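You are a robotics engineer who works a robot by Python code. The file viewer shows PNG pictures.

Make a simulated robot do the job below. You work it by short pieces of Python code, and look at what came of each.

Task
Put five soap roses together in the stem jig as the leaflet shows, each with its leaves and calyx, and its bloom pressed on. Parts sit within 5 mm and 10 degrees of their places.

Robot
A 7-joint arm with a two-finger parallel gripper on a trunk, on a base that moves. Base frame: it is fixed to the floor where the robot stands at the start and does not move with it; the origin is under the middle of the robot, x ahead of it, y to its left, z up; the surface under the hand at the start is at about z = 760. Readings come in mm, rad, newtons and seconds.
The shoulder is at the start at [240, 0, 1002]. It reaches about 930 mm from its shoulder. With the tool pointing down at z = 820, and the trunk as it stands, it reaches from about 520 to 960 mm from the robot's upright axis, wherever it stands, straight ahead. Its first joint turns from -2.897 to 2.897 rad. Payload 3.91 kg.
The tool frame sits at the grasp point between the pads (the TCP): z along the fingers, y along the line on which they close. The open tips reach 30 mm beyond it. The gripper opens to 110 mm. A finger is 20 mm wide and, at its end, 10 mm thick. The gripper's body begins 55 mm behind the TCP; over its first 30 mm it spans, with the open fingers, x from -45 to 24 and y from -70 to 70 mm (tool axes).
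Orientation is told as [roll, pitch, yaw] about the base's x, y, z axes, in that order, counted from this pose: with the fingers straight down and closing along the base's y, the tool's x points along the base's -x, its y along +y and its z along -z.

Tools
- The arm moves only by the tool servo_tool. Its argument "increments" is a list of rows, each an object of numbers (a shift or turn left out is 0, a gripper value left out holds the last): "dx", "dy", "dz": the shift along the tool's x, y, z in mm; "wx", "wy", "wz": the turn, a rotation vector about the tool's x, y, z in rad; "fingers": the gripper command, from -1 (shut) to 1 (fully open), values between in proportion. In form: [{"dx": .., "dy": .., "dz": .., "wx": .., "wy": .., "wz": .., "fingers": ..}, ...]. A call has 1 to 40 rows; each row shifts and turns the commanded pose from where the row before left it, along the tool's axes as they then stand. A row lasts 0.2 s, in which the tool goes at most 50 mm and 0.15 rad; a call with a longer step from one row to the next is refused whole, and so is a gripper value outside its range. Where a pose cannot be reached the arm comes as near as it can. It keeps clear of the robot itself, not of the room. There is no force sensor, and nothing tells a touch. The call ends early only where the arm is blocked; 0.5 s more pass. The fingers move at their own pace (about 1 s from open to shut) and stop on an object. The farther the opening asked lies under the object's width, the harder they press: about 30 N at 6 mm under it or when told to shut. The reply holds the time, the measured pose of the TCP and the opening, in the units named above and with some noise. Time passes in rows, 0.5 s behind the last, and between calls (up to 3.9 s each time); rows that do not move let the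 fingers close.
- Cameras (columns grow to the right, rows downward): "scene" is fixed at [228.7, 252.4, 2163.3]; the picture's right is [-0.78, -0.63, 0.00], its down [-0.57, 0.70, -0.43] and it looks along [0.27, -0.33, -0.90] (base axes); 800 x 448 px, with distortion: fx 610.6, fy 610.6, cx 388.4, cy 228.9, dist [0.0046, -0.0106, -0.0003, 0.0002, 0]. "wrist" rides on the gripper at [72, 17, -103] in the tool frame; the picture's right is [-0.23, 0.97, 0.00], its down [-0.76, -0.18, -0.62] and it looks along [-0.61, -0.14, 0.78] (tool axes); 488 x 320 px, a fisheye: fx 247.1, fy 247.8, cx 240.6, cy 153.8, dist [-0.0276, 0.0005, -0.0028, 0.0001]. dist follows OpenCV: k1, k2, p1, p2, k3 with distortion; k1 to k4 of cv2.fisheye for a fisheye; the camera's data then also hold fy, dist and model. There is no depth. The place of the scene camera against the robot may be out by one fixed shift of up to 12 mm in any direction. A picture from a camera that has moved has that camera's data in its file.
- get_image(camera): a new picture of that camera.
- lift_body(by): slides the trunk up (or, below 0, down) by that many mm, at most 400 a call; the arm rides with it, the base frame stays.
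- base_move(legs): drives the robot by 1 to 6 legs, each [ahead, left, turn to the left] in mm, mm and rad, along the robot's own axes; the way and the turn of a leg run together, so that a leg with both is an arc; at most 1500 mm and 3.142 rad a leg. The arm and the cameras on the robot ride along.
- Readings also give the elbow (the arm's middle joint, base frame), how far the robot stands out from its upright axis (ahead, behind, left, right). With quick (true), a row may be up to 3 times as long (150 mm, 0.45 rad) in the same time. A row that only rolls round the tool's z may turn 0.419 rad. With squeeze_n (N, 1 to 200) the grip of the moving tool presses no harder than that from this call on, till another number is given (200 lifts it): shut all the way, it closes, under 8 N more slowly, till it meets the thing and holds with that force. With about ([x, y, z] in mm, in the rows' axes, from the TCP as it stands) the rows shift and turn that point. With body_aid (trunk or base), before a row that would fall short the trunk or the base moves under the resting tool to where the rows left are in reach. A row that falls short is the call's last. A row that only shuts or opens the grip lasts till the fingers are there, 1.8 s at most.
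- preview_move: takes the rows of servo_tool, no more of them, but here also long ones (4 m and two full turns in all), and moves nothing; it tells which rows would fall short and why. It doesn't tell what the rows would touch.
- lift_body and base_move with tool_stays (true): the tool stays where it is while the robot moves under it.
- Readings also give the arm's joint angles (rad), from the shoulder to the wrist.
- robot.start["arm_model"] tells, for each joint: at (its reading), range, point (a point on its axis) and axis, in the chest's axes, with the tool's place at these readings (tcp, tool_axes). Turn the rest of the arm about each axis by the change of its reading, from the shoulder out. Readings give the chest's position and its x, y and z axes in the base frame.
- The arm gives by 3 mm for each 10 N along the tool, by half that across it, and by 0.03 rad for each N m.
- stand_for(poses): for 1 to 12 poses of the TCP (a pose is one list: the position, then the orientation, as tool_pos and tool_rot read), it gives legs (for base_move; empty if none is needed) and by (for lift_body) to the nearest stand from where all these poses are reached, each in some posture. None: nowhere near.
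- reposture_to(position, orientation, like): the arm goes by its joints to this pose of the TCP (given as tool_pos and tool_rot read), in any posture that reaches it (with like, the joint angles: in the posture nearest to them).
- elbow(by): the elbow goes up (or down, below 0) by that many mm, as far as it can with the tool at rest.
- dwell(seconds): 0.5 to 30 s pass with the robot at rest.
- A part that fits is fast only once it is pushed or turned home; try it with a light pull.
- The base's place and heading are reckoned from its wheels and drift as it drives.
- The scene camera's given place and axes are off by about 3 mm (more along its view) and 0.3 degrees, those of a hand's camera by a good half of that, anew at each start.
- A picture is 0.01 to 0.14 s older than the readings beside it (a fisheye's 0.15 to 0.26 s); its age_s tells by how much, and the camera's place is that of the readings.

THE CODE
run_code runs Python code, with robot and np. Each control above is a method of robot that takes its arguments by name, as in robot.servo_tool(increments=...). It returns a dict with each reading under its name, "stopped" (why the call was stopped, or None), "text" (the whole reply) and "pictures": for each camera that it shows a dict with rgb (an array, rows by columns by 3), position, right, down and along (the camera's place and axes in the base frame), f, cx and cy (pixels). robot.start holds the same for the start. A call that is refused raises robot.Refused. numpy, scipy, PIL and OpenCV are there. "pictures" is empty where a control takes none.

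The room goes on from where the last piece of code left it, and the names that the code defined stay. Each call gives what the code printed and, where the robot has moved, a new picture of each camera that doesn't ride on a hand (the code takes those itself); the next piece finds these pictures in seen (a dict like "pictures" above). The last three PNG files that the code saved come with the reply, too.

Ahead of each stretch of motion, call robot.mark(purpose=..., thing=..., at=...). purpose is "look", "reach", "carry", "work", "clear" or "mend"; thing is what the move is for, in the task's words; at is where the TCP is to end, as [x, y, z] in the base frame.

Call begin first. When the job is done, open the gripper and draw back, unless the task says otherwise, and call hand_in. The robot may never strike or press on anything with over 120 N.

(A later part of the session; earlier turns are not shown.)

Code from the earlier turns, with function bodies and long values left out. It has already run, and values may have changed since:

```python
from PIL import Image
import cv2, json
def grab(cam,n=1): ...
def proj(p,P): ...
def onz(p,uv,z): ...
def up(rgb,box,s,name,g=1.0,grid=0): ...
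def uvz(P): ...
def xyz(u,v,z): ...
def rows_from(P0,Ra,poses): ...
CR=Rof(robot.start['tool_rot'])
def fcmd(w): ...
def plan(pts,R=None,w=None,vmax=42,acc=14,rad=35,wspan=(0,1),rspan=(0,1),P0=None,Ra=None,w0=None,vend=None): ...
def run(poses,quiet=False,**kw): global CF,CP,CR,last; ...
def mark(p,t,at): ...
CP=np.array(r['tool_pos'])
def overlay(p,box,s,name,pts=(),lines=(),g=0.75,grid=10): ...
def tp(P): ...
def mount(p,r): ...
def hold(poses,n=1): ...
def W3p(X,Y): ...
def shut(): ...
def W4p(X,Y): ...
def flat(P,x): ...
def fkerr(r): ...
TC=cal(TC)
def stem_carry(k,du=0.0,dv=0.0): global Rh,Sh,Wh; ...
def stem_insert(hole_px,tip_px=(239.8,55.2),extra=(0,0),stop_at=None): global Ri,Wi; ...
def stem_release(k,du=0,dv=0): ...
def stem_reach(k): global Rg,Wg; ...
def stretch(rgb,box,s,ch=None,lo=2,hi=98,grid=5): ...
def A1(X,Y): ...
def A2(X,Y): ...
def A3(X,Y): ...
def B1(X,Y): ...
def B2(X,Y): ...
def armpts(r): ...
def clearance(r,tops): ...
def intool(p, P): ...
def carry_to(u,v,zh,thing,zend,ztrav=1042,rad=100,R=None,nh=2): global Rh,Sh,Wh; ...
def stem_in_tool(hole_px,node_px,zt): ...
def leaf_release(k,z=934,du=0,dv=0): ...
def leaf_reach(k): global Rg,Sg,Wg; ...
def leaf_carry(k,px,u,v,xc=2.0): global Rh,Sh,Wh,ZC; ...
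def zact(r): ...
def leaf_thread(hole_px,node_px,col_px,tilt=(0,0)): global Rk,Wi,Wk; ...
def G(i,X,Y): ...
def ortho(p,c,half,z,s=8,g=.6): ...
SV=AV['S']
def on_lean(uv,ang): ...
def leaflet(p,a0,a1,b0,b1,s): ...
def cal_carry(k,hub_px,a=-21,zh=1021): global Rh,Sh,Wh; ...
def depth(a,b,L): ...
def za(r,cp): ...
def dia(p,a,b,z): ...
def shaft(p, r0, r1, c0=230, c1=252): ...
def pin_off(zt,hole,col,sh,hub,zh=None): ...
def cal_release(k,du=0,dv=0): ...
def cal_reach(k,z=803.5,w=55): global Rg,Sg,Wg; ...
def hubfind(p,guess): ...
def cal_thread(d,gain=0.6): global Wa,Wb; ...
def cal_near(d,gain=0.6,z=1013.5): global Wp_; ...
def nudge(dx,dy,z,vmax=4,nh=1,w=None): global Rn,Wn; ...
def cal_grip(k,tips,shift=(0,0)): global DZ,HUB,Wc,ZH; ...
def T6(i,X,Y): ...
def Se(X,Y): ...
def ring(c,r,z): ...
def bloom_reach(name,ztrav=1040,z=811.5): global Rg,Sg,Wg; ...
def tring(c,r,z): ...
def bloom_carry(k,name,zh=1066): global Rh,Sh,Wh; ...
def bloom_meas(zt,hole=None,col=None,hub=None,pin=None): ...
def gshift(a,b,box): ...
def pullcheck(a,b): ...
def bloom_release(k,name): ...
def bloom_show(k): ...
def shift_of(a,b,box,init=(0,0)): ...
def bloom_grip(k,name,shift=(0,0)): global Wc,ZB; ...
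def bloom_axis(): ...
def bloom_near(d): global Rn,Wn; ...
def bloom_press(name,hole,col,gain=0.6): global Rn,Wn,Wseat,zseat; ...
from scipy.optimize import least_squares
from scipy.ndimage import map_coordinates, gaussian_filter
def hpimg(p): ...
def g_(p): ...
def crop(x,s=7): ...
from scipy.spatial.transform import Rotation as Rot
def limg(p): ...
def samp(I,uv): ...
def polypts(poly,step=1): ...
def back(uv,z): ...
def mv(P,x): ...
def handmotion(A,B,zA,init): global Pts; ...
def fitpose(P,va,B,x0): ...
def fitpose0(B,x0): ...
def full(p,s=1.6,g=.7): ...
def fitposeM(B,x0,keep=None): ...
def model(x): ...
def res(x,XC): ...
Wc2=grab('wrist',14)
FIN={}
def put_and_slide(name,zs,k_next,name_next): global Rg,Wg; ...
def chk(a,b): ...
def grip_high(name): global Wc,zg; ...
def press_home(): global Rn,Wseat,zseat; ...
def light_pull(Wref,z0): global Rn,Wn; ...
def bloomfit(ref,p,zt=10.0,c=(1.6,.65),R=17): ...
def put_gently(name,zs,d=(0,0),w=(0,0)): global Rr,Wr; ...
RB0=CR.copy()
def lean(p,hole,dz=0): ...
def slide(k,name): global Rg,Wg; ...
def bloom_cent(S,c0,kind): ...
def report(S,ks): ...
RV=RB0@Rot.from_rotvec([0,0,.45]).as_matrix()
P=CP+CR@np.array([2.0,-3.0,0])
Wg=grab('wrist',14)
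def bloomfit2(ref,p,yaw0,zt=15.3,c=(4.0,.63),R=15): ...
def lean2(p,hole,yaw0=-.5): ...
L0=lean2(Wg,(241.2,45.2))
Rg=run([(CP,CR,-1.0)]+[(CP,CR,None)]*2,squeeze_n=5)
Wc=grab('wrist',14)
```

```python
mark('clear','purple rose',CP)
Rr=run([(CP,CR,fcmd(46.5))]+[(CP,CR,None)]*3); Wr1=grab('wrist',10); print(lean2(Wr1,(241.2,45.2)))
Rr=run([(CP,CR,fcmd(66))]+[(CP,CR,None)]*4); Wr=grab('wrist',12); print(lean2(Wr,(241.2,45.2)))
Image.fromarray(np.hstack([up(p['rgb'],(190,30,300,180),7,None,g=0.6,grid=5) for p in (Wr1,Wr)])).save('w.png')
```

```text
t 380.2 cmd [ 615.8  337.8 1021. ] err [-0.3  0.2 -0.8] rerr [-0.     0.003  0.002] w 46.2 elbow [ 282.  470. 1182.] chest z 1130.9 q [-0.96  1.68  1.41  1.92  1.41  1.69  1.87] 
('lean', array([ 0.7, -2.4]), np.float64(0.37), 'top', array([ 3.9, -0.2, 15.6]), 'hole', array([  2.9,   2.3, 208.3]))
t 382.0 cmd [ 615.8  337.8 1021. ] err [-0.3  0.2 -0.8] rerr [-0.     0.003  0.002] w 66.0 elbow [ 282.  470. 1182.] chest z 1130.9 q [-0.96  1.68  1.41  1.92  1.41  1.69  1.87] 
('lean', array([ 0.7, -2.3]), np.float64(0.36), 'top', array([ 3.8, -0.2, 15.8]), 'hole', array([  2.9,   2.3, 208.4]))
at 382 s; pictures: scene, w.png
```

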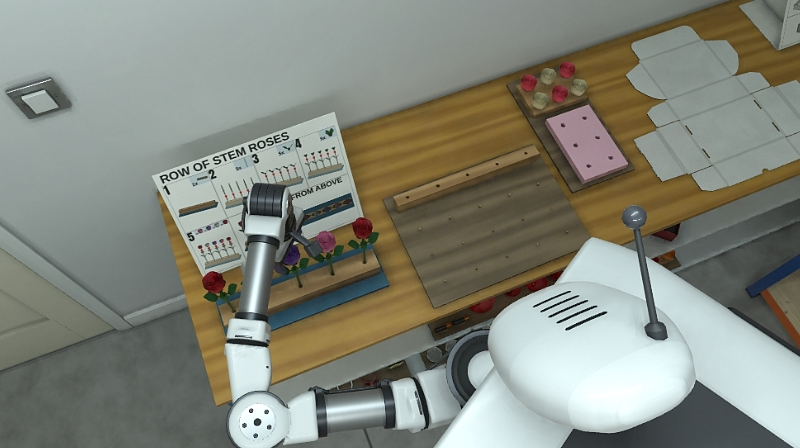

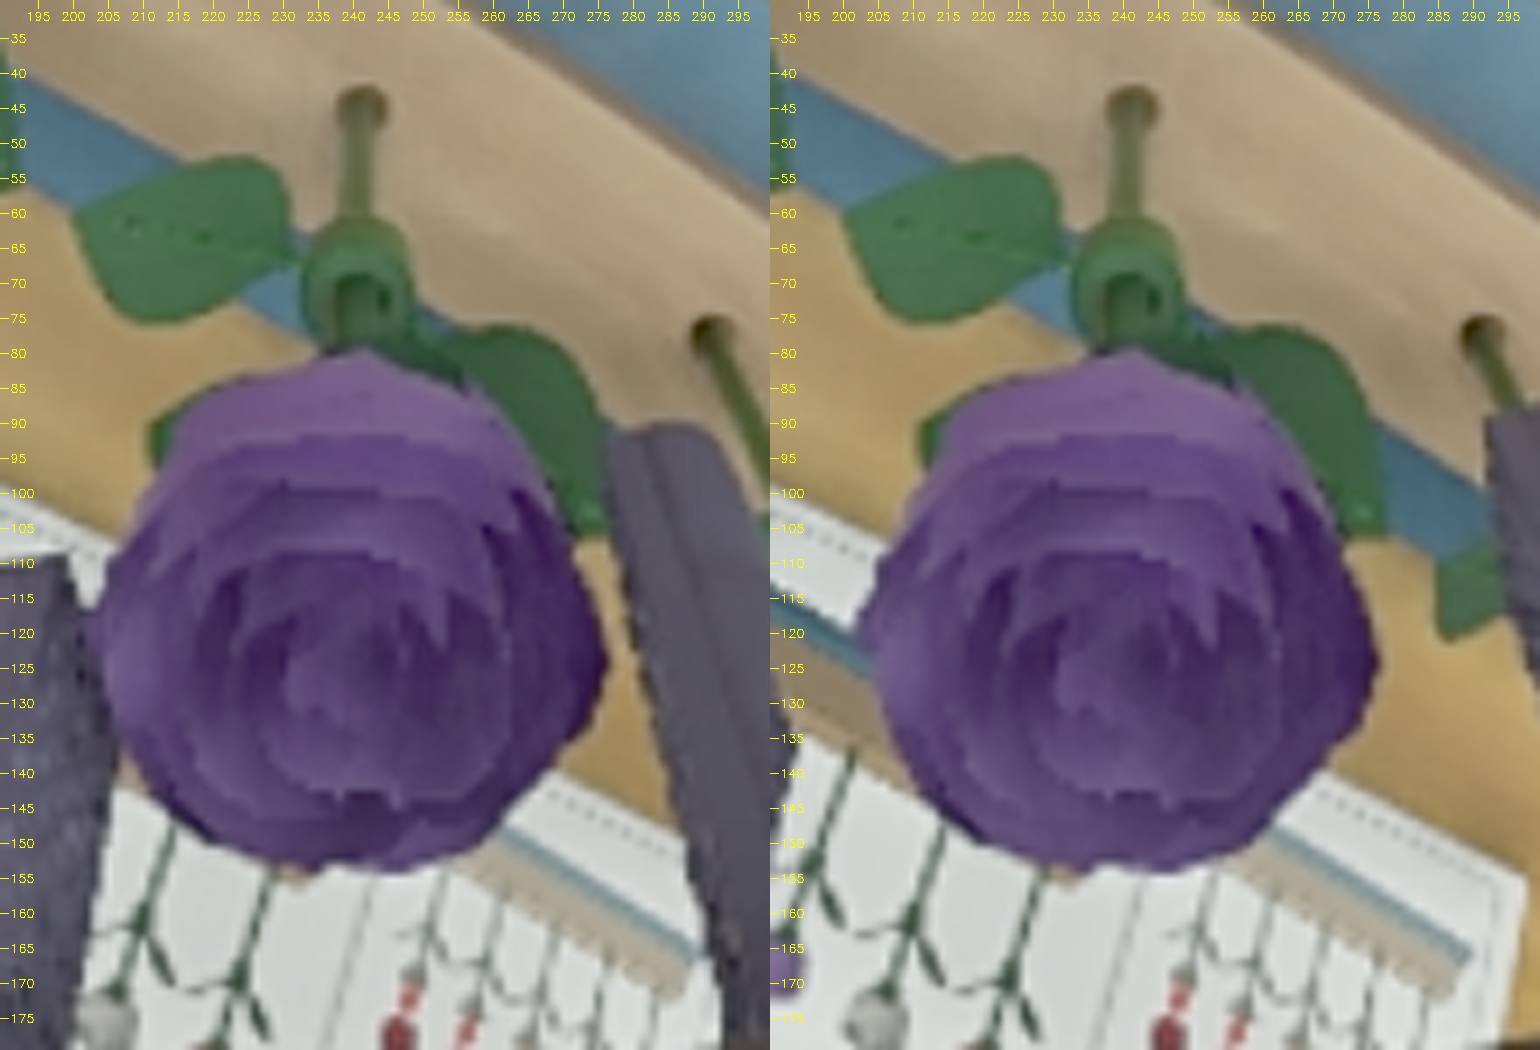

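```python
c=uvz(CP); P=xyz(520,-235,1075); mark('clear','the five roses',P)
poses=plan([xyz(c[0],c[1],1075),P],rad=22,vmax=46,acc=10,vend=8,R=RB0,rspan=(.2,.8),w=110,wspan=(.15,.4))
t=robot.preview_move(increments=rows_from(CP,CR,poses))['text']; print(t); assert t=='every row is in reach'
Rf=run(hold(poses,1),squeeze_n=200)
Sf=grab('scene',30); up(Sf['rgb'],(190,200,400,335),8,'s.png',g=.8,grid=10);
report(Sf,(0,2,3,4))
```

```text
every row is in reach
t 386.1 cmd [ 520. -235. 1075.] err [-0.1  0.5 -0.5] rerr [0.005 0.005 0.003] w 110.0 elbow [ 550.  122. 1254.] chest z 1130.4 q [0.38 1.9  1.44 1.84 1.21 1.61 0.14] 
0 red [213.2  281.82] 20.8 offset u,v [ 3.9 -0.6]
2 purple [289.04 253.81] 20.1 offset u,v [ 3.7 -2.4]
3 pink [325.03 241.06] 20.2 offset u,v [ 3.  -1.7]
4 red [362.03 227.54] 19.5 offset u,v [ 3.4 -4.3]
at 386 s; pictures: scene, s.png
```

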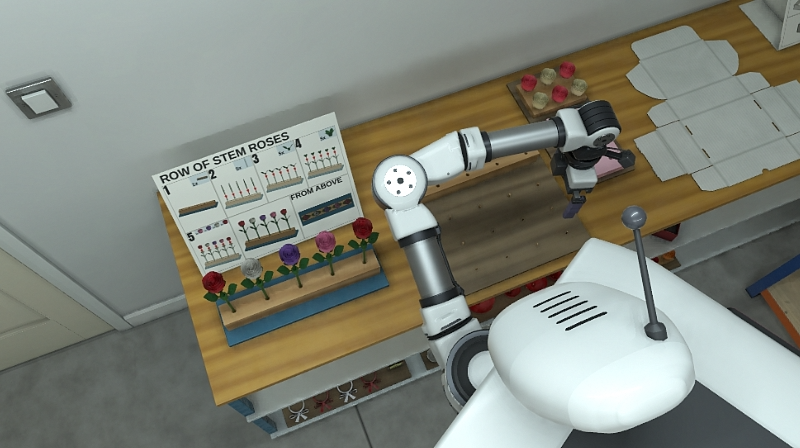

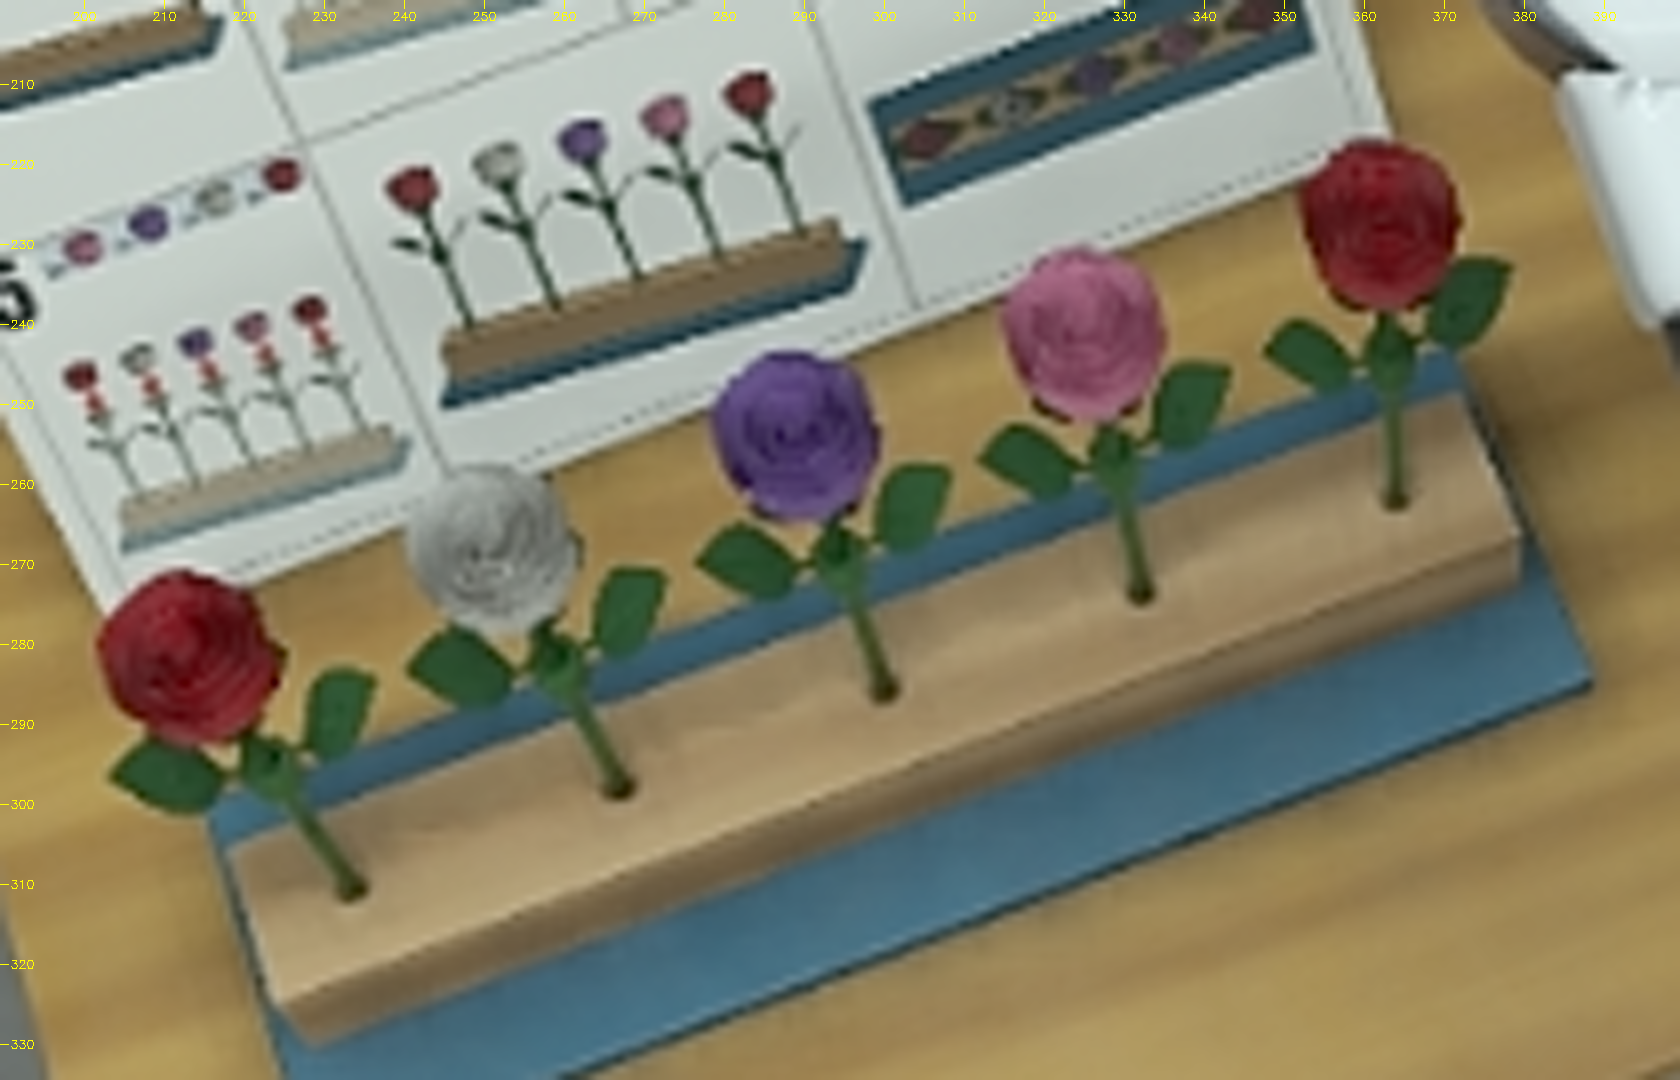

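```python
r=robot.dwell(seconds=6)
Sf2=grab('scene',30); report(Sf2,(0,2,3,4))
print('white shift',gshift(Sf,Sf2,(240,256,264,280)))
for k,(L_,R_) in {0:((203,296.3),(236.3,284)),1:((240.3,283.3),(272.7,271)),2:((276.4,269.8),(308.3,258)),3:((311.7,257),(343.3,245.4)),4:((347.5,243.2),(378.3,232.5))}.items():
    a,b=uvz(onz(SV,L_,937)),uvz(onz(SV,R_,937)); print(k,'leaf yaw',round(np.degrees(np.arctan2(b[0]-a[0],a[1]-b[1])),1))
S_0=robot.start['pictures']['scene']['rgb'].astype(np.float32)
for n_,box in (('jig left end',(214,318,245,348)),('jig right end',(372,262,392,292)),('leaflet',(155,130,330,185)),('rose box',(510,60,580,105)),('card',(640,30,780,110))):
    print(n_,gshift(dict(rgb=S_0),Sf2,box))
Image.fromarray(np.vstack([cv2.resize(np.clip(x,0,255).astype(np.uint8)[20:380,140:800],None,fx=2,fy=2,interpolation=cv2.INTER_CUBIC) for x in (S_0,Sf2['rgb'])])).save('f.png')
```

```text
0 red [213.2  281.82] 20.8 offset u,v [ 3.9 -0.6]
2 purple [289.04 253.81] 20.2 offset u,v [ 3.7 -2.4]
3 pink [325.03 241.06] 20.2 offset u,v [ 3.  -1.7]
4 red [362.03 227.54] 19.5 offset u,v [ 3.4 -4.3]
white shift (array([ 0.03, -0.13]), 0.99)
0 leaf yaw 0.3
1 leaf yaw 0.8
2 leaf yaw 0.3
3 leaf yaw 0.1
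4 leaf yaw -1.0
jig left end (array([ 0.02, -0.04]), 0.99)
Traceback (most recent call last):
  File "code170", line 8, in <module>
    print(n_,gshift(dict(rgb=S_0),Sf2,box))
             ~~~~~~^^^^^^^^^^^^^^^^^^^^^^^
  File "code105", line 7, in gshift
    M=np.float32([[1,0,x0],[0,1,y0]]); cc,M=cv2.findTransformECC(f(a)[y0:y1,x0:x1],f(b),M,cv2.MOTION_TRANSLATION,(3,100,1e-5),None,3)
                                            ~~~~~~~~~~~~~~~~~~~~^^^^^^^^^^^^^^^^^^^^^^^^^^^^^^^^^^^^^^^^^^^^^^^^^^^^^^^^^^^^^^^^^^^^^
cv2.error: OpenCV(4.12.0) /io/opencv/modules/video/src/ecc.cpp:589: error: (-7:Iterations do not converge) The algorithm stopped before its convergence. The correlation is going to be minimized. Images may be uncorrelated or non-overlapped in function 'findTransformECC'
at 392 s; pictures: scene
```

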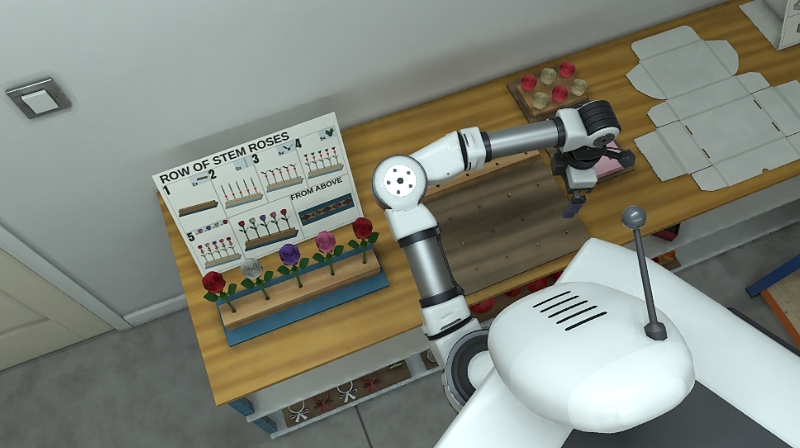

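```python
for n_,box in (('leaflet',(155,130,330,185)),('rose box',(510,60,580,100)),('card',(640,30,780,110))):
    try: print(n_,gshift(dict(rgb=S_0),Sf2,box))
    except Exception as e: print(n_,'no match')
Image.fromarray(np.vstack([cv2.resize(np.clip(x,0,255).astype(np.uint8)[20:380,140:800],None,fx=2,fy=2,interpolation=cv2.INTER_CUBIC) for x in (S_0,Sf2['rgb'])])).save('f.png')
```

```text
leaflet (array([-0.01, -0.01]), 1.0)
rose box (array([ 0.06, -0.02]), 1.0)
card (array([0.01, 0.01]), 1.0)
at 392 s; pictures: f.png
```

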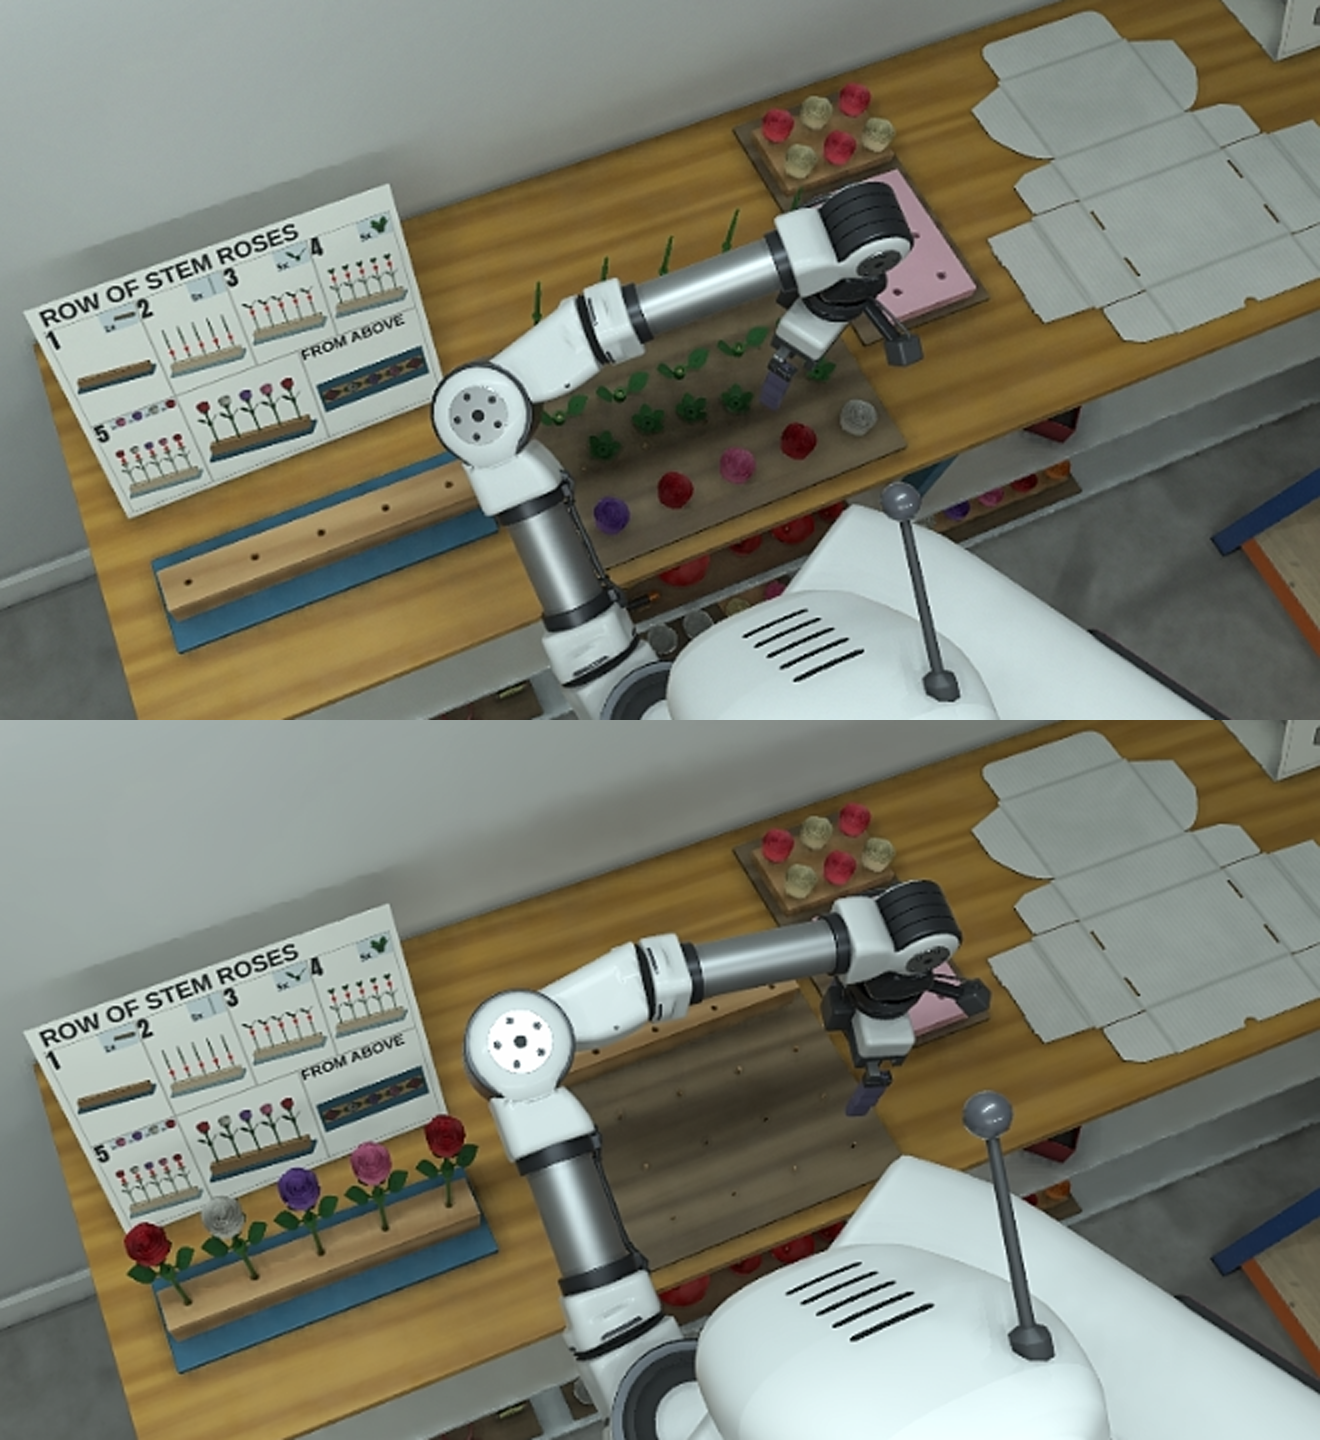

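Request:
hand_in()

```text
Handed in.
```

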